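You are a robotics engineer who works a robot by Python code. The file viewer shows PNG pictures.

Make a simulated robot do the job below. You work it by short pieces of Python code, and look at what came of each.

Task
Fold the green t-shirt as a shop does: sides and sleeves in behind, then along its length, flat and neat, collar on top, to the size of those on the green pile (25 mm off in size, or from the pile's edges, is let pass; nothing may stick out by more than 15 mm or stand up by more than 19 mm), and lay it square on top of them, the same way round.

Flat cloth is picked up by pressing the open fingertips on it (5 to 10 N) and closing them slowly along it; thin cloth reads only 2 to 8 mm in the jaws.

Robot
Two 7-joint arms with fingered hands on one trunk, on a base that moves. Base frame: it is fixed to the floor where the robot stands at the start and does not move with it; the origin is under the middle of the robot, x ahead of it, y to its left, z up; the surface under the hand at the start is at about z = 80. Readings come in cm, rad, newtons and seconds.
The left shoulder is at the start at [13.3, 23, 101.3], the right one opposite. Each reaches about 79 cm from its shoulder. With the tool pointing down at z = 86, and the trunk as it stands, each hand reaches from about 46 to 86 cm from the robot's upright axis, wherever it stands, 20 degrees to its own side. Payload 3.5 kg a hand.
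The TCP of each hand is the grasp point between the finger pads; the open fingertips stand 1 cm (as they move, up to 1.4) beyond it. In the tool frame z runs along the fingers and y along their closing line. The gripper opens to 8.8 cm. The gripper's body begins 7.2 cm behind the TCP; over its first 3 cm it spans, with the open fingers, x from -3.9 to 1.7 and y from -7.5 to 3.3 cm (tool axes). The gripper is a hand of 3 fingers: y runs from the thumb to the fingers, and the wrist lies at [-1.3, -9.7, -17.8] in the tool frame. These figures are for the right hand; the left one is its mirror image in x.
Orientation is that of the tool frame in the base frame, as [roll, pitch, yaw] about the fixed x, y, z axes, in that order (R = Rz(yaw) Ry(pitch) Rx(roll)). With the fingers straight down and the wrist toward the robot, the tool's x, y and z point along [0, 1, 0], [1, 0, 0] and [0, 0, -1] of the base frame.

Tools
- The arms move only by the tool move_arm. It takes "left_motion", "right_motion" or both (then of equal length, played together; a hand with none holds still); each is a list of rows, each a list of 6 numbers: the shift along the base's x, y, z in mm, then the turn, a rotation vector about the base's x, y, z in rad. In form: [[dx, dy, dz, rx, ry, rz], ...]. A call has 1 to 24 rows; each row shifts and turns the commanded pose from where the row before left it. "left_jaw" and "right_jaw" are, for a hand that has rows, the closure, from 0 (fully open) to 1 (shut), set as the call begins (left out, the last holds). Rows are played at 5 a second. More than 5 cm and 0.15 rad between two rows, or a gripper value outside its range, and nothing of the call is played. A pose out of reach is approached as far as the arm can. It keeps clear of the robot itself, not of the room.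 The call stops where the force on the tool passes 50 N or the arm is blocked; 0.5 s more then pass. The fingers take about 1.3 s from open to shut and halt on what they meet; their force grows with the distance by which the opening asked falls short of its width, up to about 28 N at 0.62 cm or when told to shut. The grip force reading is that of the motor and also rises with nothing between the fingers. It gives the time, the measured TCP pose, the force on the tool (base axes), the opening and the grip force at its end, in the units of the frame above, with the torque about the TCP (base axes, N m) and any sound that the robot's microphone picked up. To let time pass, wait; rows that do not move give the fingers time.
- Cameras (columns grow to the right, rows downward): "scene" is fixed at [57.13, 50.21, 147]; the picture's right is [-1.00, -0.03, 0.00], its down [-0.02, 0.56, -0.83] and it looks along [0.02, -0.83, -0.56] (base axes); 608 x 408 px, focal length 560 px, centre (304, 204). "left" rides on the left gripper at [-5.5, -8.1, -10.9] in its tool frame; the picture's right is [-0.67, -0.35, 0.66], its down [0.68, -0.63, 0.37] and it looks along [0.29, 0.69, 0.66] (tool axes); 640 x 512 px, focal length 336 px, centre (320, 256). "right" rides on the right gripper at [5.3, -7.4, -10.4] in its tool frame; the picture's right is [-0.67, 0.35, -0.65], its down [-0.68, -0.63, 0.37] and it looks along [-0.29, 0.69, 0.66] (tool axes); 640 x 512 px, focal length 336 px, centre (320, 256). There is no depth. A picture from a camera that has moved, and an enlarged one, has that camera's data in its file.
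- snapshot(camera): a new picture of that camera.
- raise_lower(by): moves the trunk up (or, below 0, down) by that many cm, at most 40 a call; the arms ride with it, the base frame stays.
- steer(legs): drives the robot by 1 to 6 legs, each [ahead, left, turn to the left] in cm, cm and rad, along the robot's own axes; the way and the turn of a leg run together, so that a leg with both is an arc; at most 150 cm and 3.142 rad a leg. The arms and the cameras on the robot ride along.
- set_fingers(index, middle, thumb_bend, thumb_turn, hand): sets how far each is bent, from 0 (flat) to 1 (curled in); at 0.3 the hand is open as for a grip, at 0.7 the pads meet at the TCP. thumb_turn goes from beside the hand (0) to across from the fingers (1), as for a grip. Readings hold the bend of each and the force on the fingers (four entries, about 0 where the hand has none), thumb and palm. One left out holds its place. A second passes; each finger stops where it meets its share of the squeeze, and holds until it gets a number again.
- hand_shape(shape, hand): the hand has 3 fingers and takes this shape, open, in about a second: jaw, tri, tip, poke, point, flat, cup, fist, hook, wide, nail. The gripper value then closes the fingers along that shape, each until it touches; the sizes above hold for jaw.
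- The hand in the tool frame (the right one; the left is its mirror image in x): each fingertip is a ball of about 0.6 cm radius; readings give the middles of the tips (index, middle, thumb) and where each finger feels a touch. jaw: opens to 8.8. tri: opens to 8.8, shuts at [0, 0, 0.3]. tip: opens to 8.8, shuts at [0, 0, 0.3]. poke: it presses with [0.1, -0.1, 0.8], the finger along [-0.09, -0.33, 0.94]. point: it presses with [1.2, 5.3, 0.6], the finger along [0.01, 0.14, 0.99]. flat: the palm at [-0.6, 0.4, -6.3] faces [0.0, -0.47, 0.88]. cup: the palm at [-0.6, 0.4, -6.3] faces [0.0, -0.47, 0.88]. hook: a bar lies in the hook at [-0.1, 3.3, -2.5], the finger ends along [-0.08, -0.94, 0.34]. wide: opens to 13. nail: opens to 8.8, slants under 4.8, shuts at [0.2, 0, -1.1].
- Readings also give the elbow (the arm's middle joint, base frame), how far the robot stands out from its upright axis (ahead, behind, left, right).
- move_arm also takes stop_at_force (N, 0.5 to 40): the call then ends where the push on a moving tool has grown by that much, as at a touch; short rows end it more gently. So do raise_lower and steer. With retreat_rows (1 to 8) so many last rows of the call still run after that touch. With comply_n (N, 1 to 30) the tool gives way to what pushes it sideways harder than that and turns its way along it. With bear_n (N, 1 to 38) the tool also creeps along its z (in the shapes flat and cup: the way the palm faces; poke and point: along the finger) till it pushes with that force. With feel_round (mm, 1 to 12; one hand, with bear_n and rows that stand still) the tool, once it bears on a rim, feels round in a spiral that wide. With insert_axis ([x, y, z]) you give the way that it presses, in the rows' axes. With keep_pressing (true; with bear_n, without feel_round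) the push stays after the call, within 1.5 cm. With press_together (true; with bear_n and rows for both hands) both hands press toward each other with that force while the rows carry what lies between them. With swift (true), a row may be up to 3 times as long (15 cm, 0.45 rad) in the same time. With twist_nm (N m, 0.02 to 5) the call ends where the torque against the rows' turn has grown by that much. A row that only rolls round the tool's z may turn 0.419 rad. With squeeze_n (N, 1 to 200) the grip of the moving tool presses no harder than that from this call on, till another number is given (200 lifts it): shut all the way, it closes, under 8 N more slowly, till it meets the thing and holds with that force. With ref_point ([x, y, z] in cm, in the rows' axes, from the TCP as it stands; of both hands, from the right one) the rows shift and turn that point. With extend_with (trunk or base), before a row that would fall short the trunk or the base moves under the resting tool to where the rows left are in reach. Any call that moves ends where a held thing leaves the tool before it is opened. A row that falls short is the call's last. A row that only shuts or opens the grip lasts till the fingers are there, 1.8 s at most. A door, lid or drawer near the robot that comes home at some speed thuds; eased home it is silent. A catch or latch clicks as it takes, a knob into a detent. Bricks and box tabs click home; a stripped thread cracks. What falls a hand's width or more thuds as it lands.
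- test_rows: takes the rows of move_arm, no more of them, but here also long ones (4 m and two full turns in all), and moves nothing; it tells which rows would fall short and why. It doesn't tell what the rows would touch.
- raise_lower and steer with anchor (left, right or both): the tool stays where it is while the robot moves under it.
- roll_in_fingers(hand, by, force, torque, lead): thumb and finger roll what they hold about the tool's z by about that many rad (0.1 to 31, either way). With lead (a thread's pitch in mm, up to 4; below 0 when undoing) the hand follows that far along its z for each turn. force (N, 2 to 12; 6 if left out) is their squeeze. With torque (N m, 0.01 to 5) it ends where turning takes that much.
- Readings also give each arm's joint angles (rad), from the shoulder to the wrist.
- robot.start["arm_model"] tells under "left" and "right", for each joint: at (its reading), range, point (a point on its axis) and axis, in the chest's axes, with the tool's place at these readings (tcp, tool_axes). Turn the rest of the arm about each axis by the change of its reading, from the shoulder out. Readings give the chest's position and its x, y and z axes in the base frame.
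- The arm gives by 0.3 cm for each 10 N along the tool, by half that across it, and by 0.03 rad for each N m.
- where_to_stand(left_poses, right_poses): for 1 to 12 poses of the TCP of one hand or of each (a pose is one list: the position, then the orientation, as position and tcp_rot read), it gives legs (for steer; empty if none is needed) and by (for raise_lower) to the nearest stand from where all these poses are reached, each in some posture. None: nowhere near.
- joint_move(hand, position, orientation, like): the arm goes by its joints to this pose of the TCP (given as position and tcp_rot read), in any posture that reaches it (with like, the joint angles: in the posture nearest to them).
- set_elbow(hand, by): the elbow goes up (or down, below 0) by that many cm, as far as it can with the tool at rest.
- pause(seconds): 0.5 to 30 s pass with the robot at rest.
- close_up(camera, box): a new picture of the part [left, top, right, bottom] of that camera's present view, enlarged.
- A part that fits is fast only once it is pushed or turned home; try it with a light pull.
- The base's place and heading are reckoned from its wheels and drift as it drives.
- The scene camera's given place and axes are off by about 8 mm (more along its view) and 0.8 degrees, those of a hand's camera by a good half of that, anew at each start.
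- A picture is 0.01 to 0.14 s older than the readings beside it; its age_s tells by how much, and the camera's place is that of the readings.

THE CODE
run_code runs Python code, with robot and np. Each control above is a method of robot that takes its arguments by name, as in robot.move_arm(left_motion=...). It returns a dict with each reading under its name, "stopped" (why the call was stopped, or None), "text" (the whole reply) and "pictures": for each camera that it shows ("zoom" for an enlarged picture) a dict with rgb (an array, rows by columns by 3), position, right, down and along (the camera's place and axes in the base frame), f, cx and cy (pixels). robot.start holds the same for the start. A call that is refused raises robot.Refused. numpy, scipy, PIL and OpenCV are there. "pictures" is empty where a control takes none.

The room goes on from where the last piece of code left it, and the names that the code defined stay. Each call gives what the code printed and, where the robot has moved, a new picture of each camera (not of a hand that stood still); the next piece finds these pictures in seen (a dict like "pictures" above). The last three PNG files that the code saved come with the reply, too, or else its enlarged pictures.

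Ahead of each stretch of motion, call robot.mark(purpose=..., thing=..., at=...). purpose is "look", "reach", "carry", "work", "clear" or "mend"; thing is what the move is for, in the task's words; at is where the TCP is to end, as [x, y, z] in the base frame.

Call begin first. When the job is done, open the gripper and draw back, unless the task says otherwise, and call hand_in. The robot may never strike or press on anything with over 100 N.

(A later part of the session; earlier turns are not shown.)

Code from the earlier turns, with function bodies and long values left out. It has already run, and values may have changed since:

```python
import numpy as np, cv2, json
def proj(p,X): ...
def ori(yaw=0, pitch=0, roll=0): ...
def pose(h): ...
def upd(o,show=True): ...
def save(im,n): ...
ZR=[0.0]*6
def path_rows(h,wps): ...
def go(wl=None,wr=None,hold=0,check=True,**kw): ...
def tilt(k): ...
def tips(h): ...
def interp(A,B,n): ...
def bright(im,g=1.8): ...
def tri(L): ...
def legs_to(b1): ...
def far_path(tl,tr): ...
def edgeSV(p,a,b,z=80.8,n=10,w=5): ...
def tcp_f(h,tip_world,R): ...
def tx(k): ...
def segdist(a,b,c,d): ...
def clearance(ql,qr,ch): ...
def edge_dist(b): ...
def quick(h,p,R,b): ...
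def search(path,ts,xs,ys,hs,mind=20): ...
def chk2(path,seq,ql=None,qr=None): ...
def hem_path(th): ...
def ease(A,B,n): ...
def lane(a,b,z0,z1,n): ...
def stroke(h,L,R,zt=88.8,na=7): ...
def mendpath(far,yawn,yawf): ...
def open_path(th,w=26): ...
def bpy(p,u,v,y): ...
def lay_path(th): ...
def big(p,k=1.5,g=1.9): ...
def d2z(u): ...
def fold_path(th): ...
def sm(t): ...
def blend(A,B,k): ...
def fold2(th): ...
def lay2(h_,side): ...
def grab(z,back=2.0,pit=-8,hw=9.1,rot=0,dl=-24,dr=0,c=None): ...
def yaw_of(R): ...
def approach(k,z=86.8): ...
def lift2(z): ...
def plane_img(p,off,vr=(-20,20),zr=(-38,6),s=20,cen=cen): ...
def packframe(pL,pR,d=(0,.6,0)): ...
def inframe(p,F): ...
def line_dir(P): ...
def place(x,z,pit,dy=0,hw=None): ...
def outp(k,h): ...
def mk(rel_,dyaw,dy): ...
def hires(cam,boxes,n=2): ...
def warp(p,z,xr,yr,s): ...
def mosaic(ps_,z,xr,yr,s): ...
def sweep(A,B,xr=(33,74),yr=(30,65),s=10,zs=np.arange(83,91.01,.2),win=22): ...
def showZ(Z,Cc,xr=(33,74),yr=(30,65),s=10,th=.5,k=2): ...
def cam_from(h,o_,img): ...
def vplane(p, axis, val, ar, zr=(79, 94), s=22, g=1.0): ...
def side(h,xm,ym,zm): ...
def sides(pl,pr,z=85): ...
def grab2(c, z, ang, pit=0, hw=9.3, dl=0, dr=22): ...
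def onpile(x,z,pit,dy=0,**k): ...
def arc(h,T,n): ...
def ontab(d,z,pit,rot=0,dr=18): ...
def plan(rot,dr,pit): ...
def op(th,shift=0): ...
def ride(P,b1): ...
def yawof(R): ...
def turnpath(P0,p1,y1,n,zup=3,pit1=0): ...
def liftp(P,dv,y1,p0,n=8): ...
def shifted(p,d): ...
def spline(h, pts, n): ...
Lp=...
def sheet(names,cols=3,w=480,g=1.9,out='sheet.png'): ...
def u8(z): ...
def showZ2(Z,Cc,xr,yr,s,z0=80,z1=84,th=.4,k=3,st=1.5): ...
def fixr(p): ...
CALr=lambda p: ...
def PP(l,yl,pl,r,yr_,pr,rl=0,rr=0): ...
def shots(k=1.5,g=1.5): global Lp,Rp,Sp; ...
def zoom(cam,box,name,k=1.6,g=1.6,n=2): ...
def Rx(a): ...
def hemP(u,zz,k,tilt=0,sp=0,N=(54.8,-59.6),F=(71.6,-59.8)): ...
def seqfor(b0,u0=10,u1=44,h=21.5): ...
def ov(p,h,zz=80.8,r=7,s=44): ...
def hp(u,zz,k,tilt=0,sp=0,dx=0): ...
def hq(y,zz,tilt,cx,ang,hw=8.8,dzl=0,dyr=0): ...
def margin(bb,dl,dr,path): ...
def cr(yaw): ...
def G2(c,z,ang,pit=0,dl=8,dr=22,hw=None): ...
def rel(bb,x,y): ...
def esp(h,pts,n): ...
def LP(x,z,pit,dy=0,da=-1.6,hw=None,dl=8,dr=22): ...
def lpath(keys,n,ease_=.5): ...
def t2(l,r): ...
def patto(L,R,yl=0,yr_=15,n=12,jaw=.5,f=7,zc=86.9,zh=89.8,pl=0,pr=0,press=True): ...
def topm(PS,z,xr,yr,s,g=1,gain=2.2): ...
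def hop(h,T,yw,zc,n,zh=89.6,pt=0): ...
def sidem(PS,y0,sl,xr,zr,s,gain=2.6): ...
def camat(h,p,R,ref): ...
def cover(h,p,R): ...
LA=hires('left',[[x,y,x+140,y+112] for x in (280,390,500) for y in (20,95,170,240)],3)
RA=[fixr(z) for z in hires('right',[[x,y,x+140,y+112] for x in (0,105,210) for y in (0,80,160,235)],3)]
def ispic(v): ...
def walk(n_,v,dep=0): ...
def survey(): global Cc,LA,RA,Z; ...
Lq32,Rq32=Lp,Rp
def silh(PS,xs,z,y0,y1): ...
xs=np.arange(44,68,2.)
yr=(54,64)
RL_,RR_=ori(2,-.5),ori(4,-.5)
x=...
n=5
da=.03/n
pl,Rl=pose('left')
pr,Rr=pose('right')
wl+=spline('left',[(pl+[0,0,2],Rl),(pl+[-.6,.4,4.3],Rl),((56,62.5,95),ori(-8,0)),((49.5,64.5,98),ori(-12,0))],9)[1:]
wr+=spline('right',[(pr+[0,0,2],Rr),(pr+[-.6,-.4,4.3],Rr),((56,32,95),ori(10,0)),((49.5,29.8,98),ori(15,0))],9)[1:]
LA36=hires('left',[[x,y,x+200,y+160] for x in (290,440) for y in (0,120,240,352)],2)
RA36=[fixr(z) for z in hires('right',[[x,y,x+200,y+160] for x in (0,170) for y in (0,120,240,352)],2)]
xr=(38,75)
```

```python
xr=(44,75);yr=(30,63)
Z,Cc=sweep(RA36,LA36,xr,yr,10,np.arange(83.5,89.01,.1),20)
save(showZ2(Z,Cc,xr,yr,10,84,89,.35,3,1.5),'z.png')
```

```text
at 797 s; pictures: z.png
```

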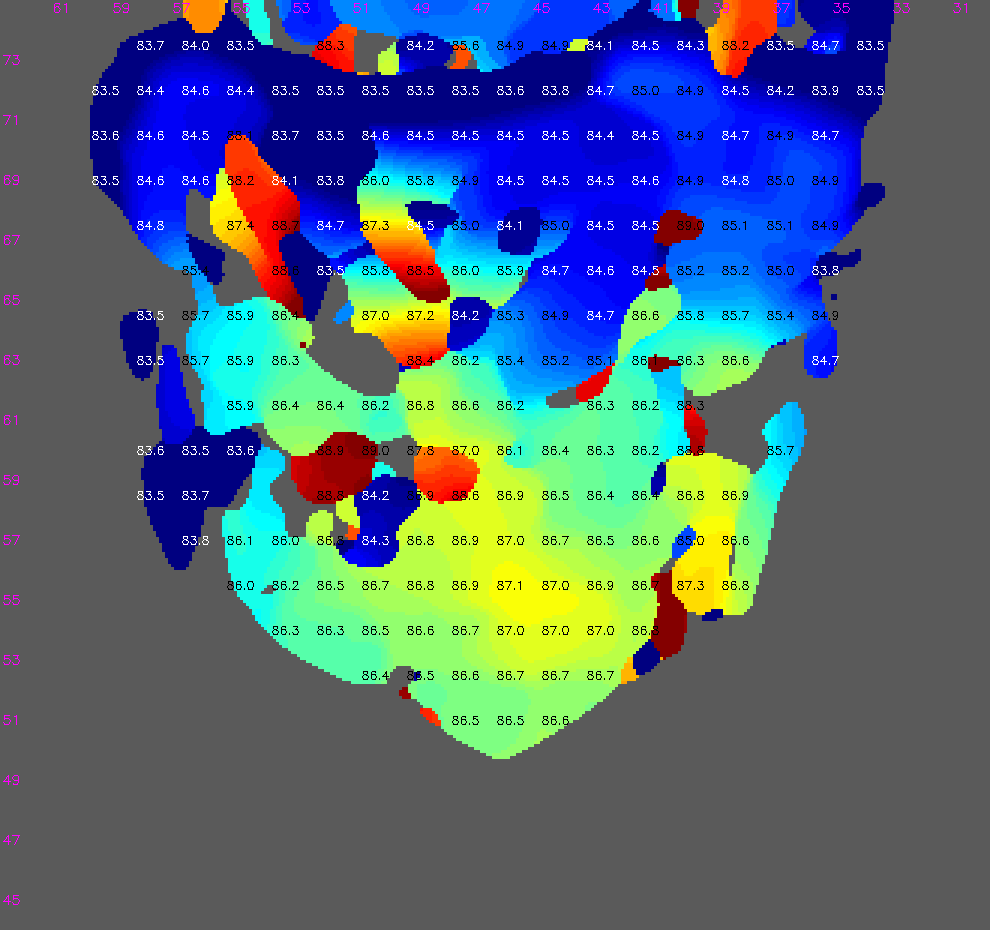

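```python
robot.mark(purpose='clear',thing='green t-shirt',at=[30.5,45.7,105])
go(spline('left',[((40,60,102.5),ori(-6,0)),((30.5,56.3,105),ori(0,0))],8),spline('right',[((40,32.7,102.5),ori(7,0)),((30.5,35.2,105),ori(0,0))],8),left_jaw=0,right_jaw=0)
survey()
xr=(33,74);yr=(30,63)
Za,Ca=sweep(RA36,RA,xr,yr,10,np.arange(83.5,90.01,.1),18);Zb,Cb=sweep(LA36,LA,xr,yr,10,np.arange(83.5,90.01,.1),18)
Zs=np.stack([np.where(c>.35,z,np.nan) for z,c in((Z,Cc),(Za,Ca),(Zb,Cb))])
import warnings
with warnings.catch_warnings():
    warnings.simplefilter('ignore');cnt=(~np.isnan(Zs)).sum(0);Zm=np.where(cnt==3,np.nanmedian(Zs,0),np.nanmin(Zs,0))
save(showZ2(np.nan_to_num(Zm,nan=83.5),(cnt>0)*1.,xr,yr,10,84,89,.35,3,1.5),'z2.png')
```

```text
t 799.6 stopped None base [-6.18, 44.45, 0.05]
  left [30.46, 56.33, 105.05] [-3.138, 0.005, 1.567] F [-2.3, 3.2, 1.0] gap 8.06 grip 0.0 q [1.281, 0.93, -1.045, 2.459, 1.67, -2.175, 2.374]
  right [30.49, 35.2, 105.07] [-3.14, 0.0, 1.567] F [-0.7, -0.3, -1.2] gap 8.0 grip 0.0 q [2.058, 0.991, -1.859, 2.501, 1.489, -1.529, 2.564]
median 86.29999999999984 [ 22.24410993  50.82739012 116.26004947] [ 23.34574982  39.90038918 115.09621399]
at 810 s; pictures: scene, right, left, t.png, z.png, z2.png
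```

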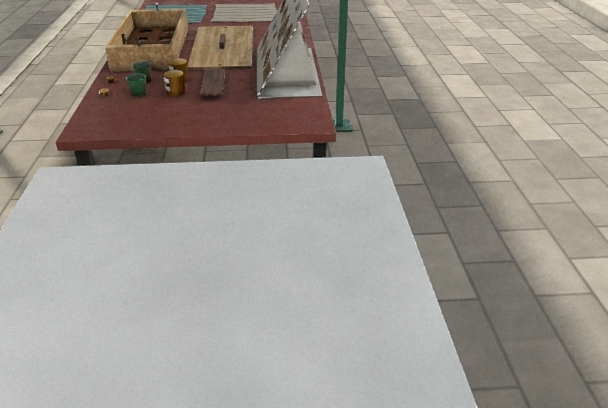

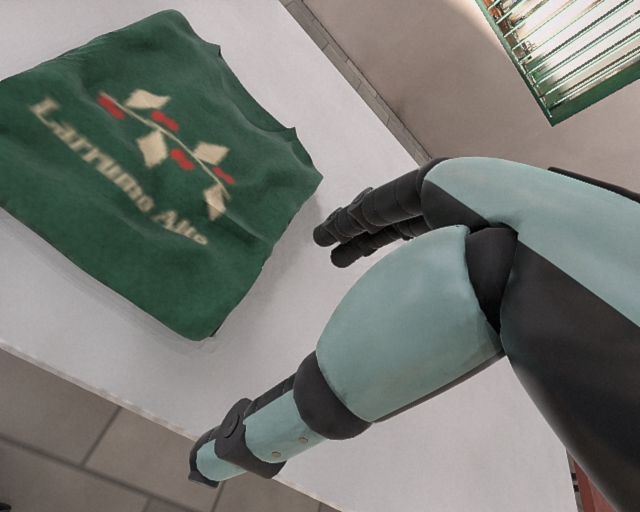

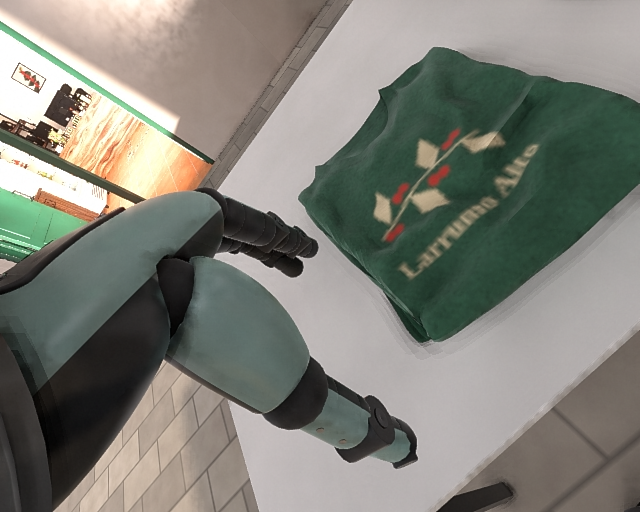

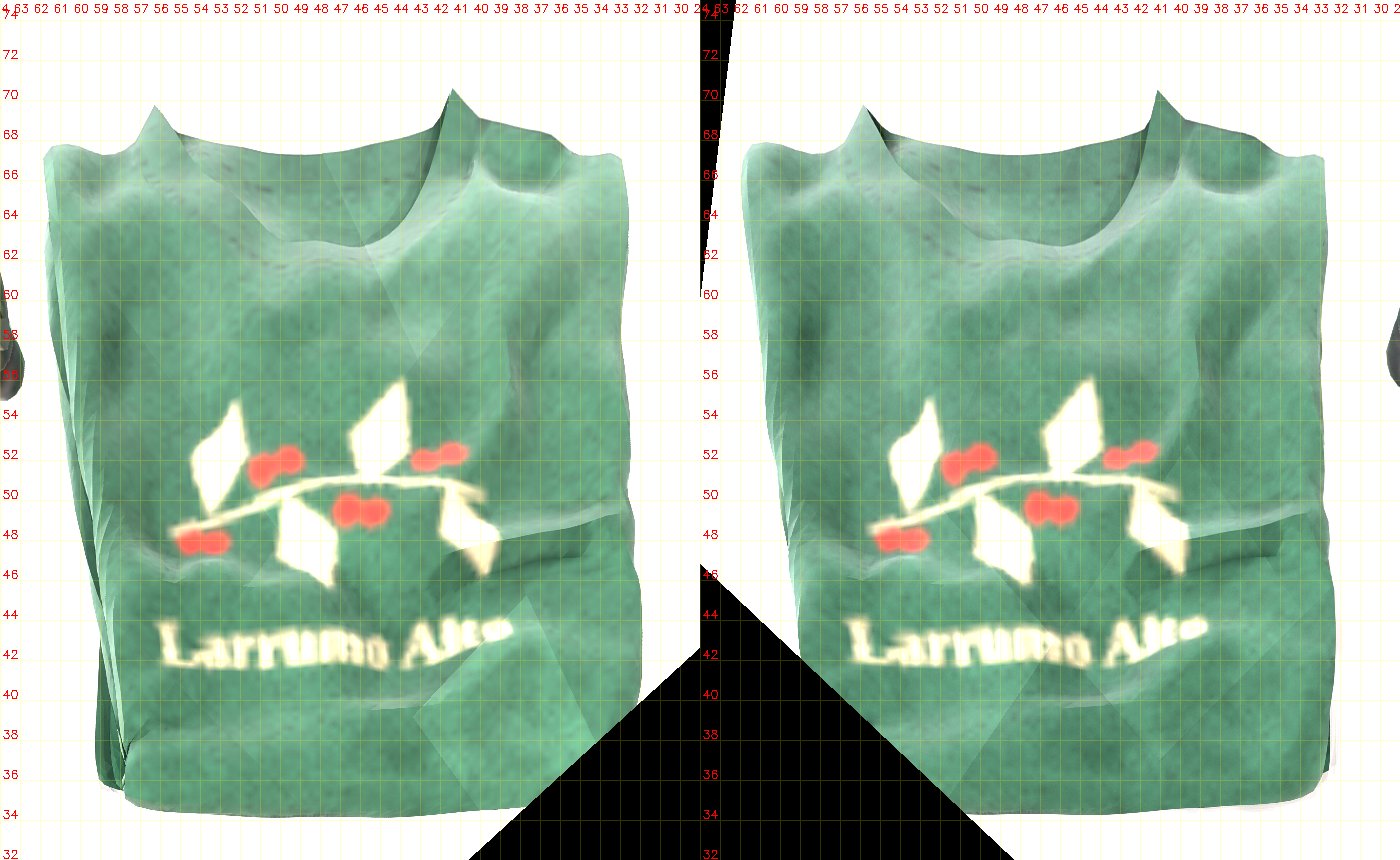

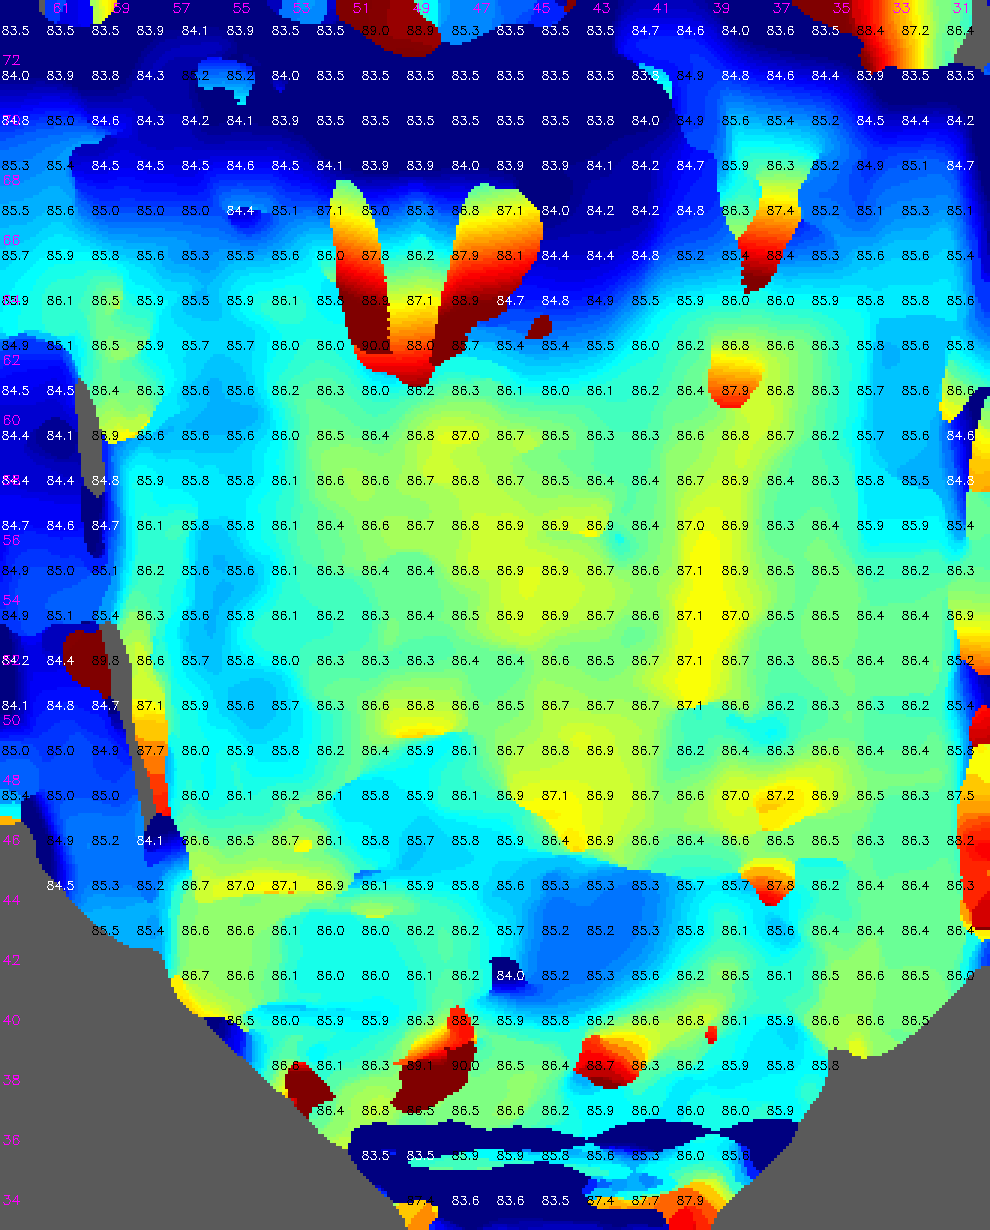

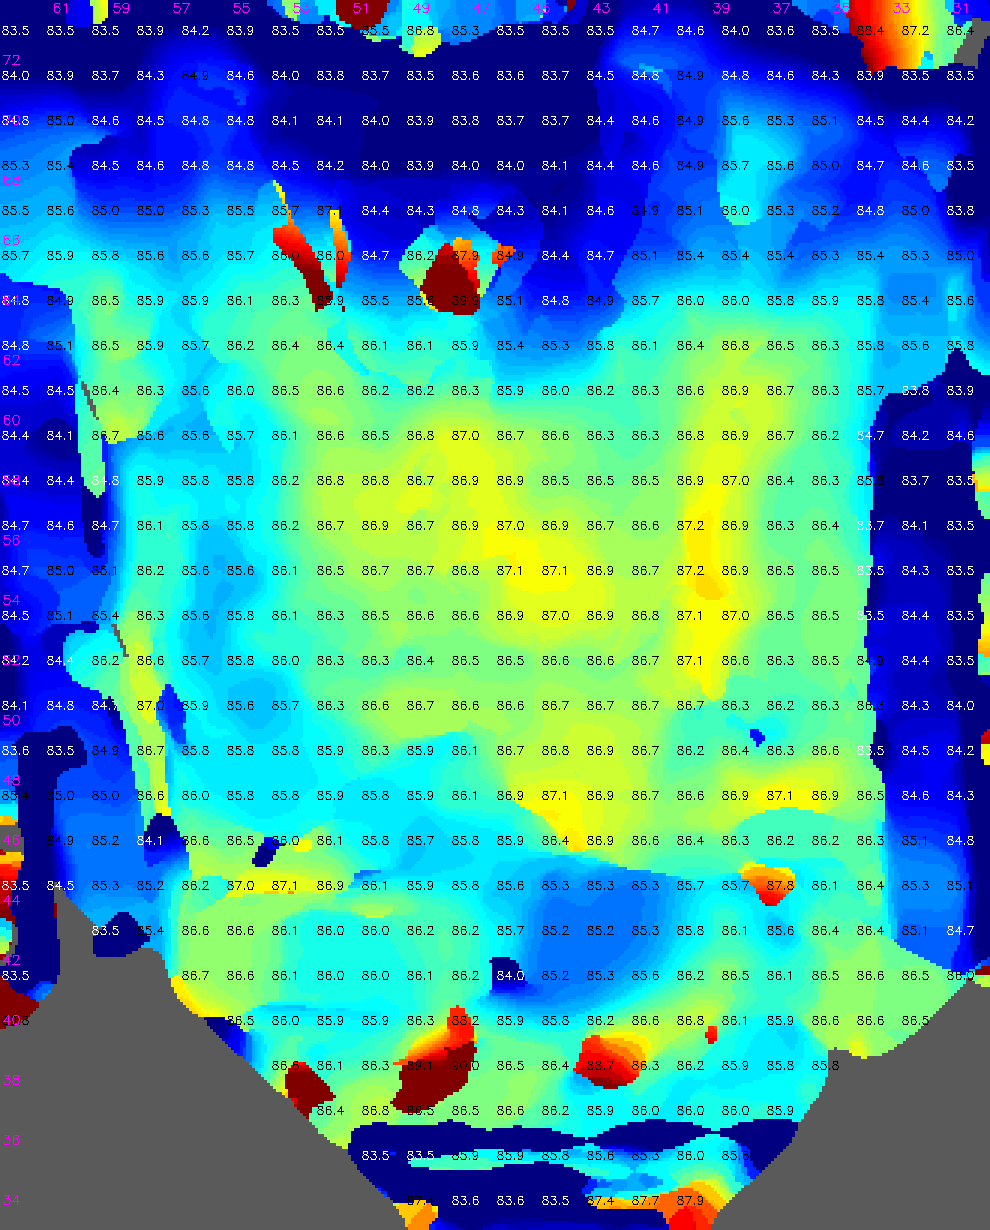

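Request:
hand_in()

```text
Handed in.
```

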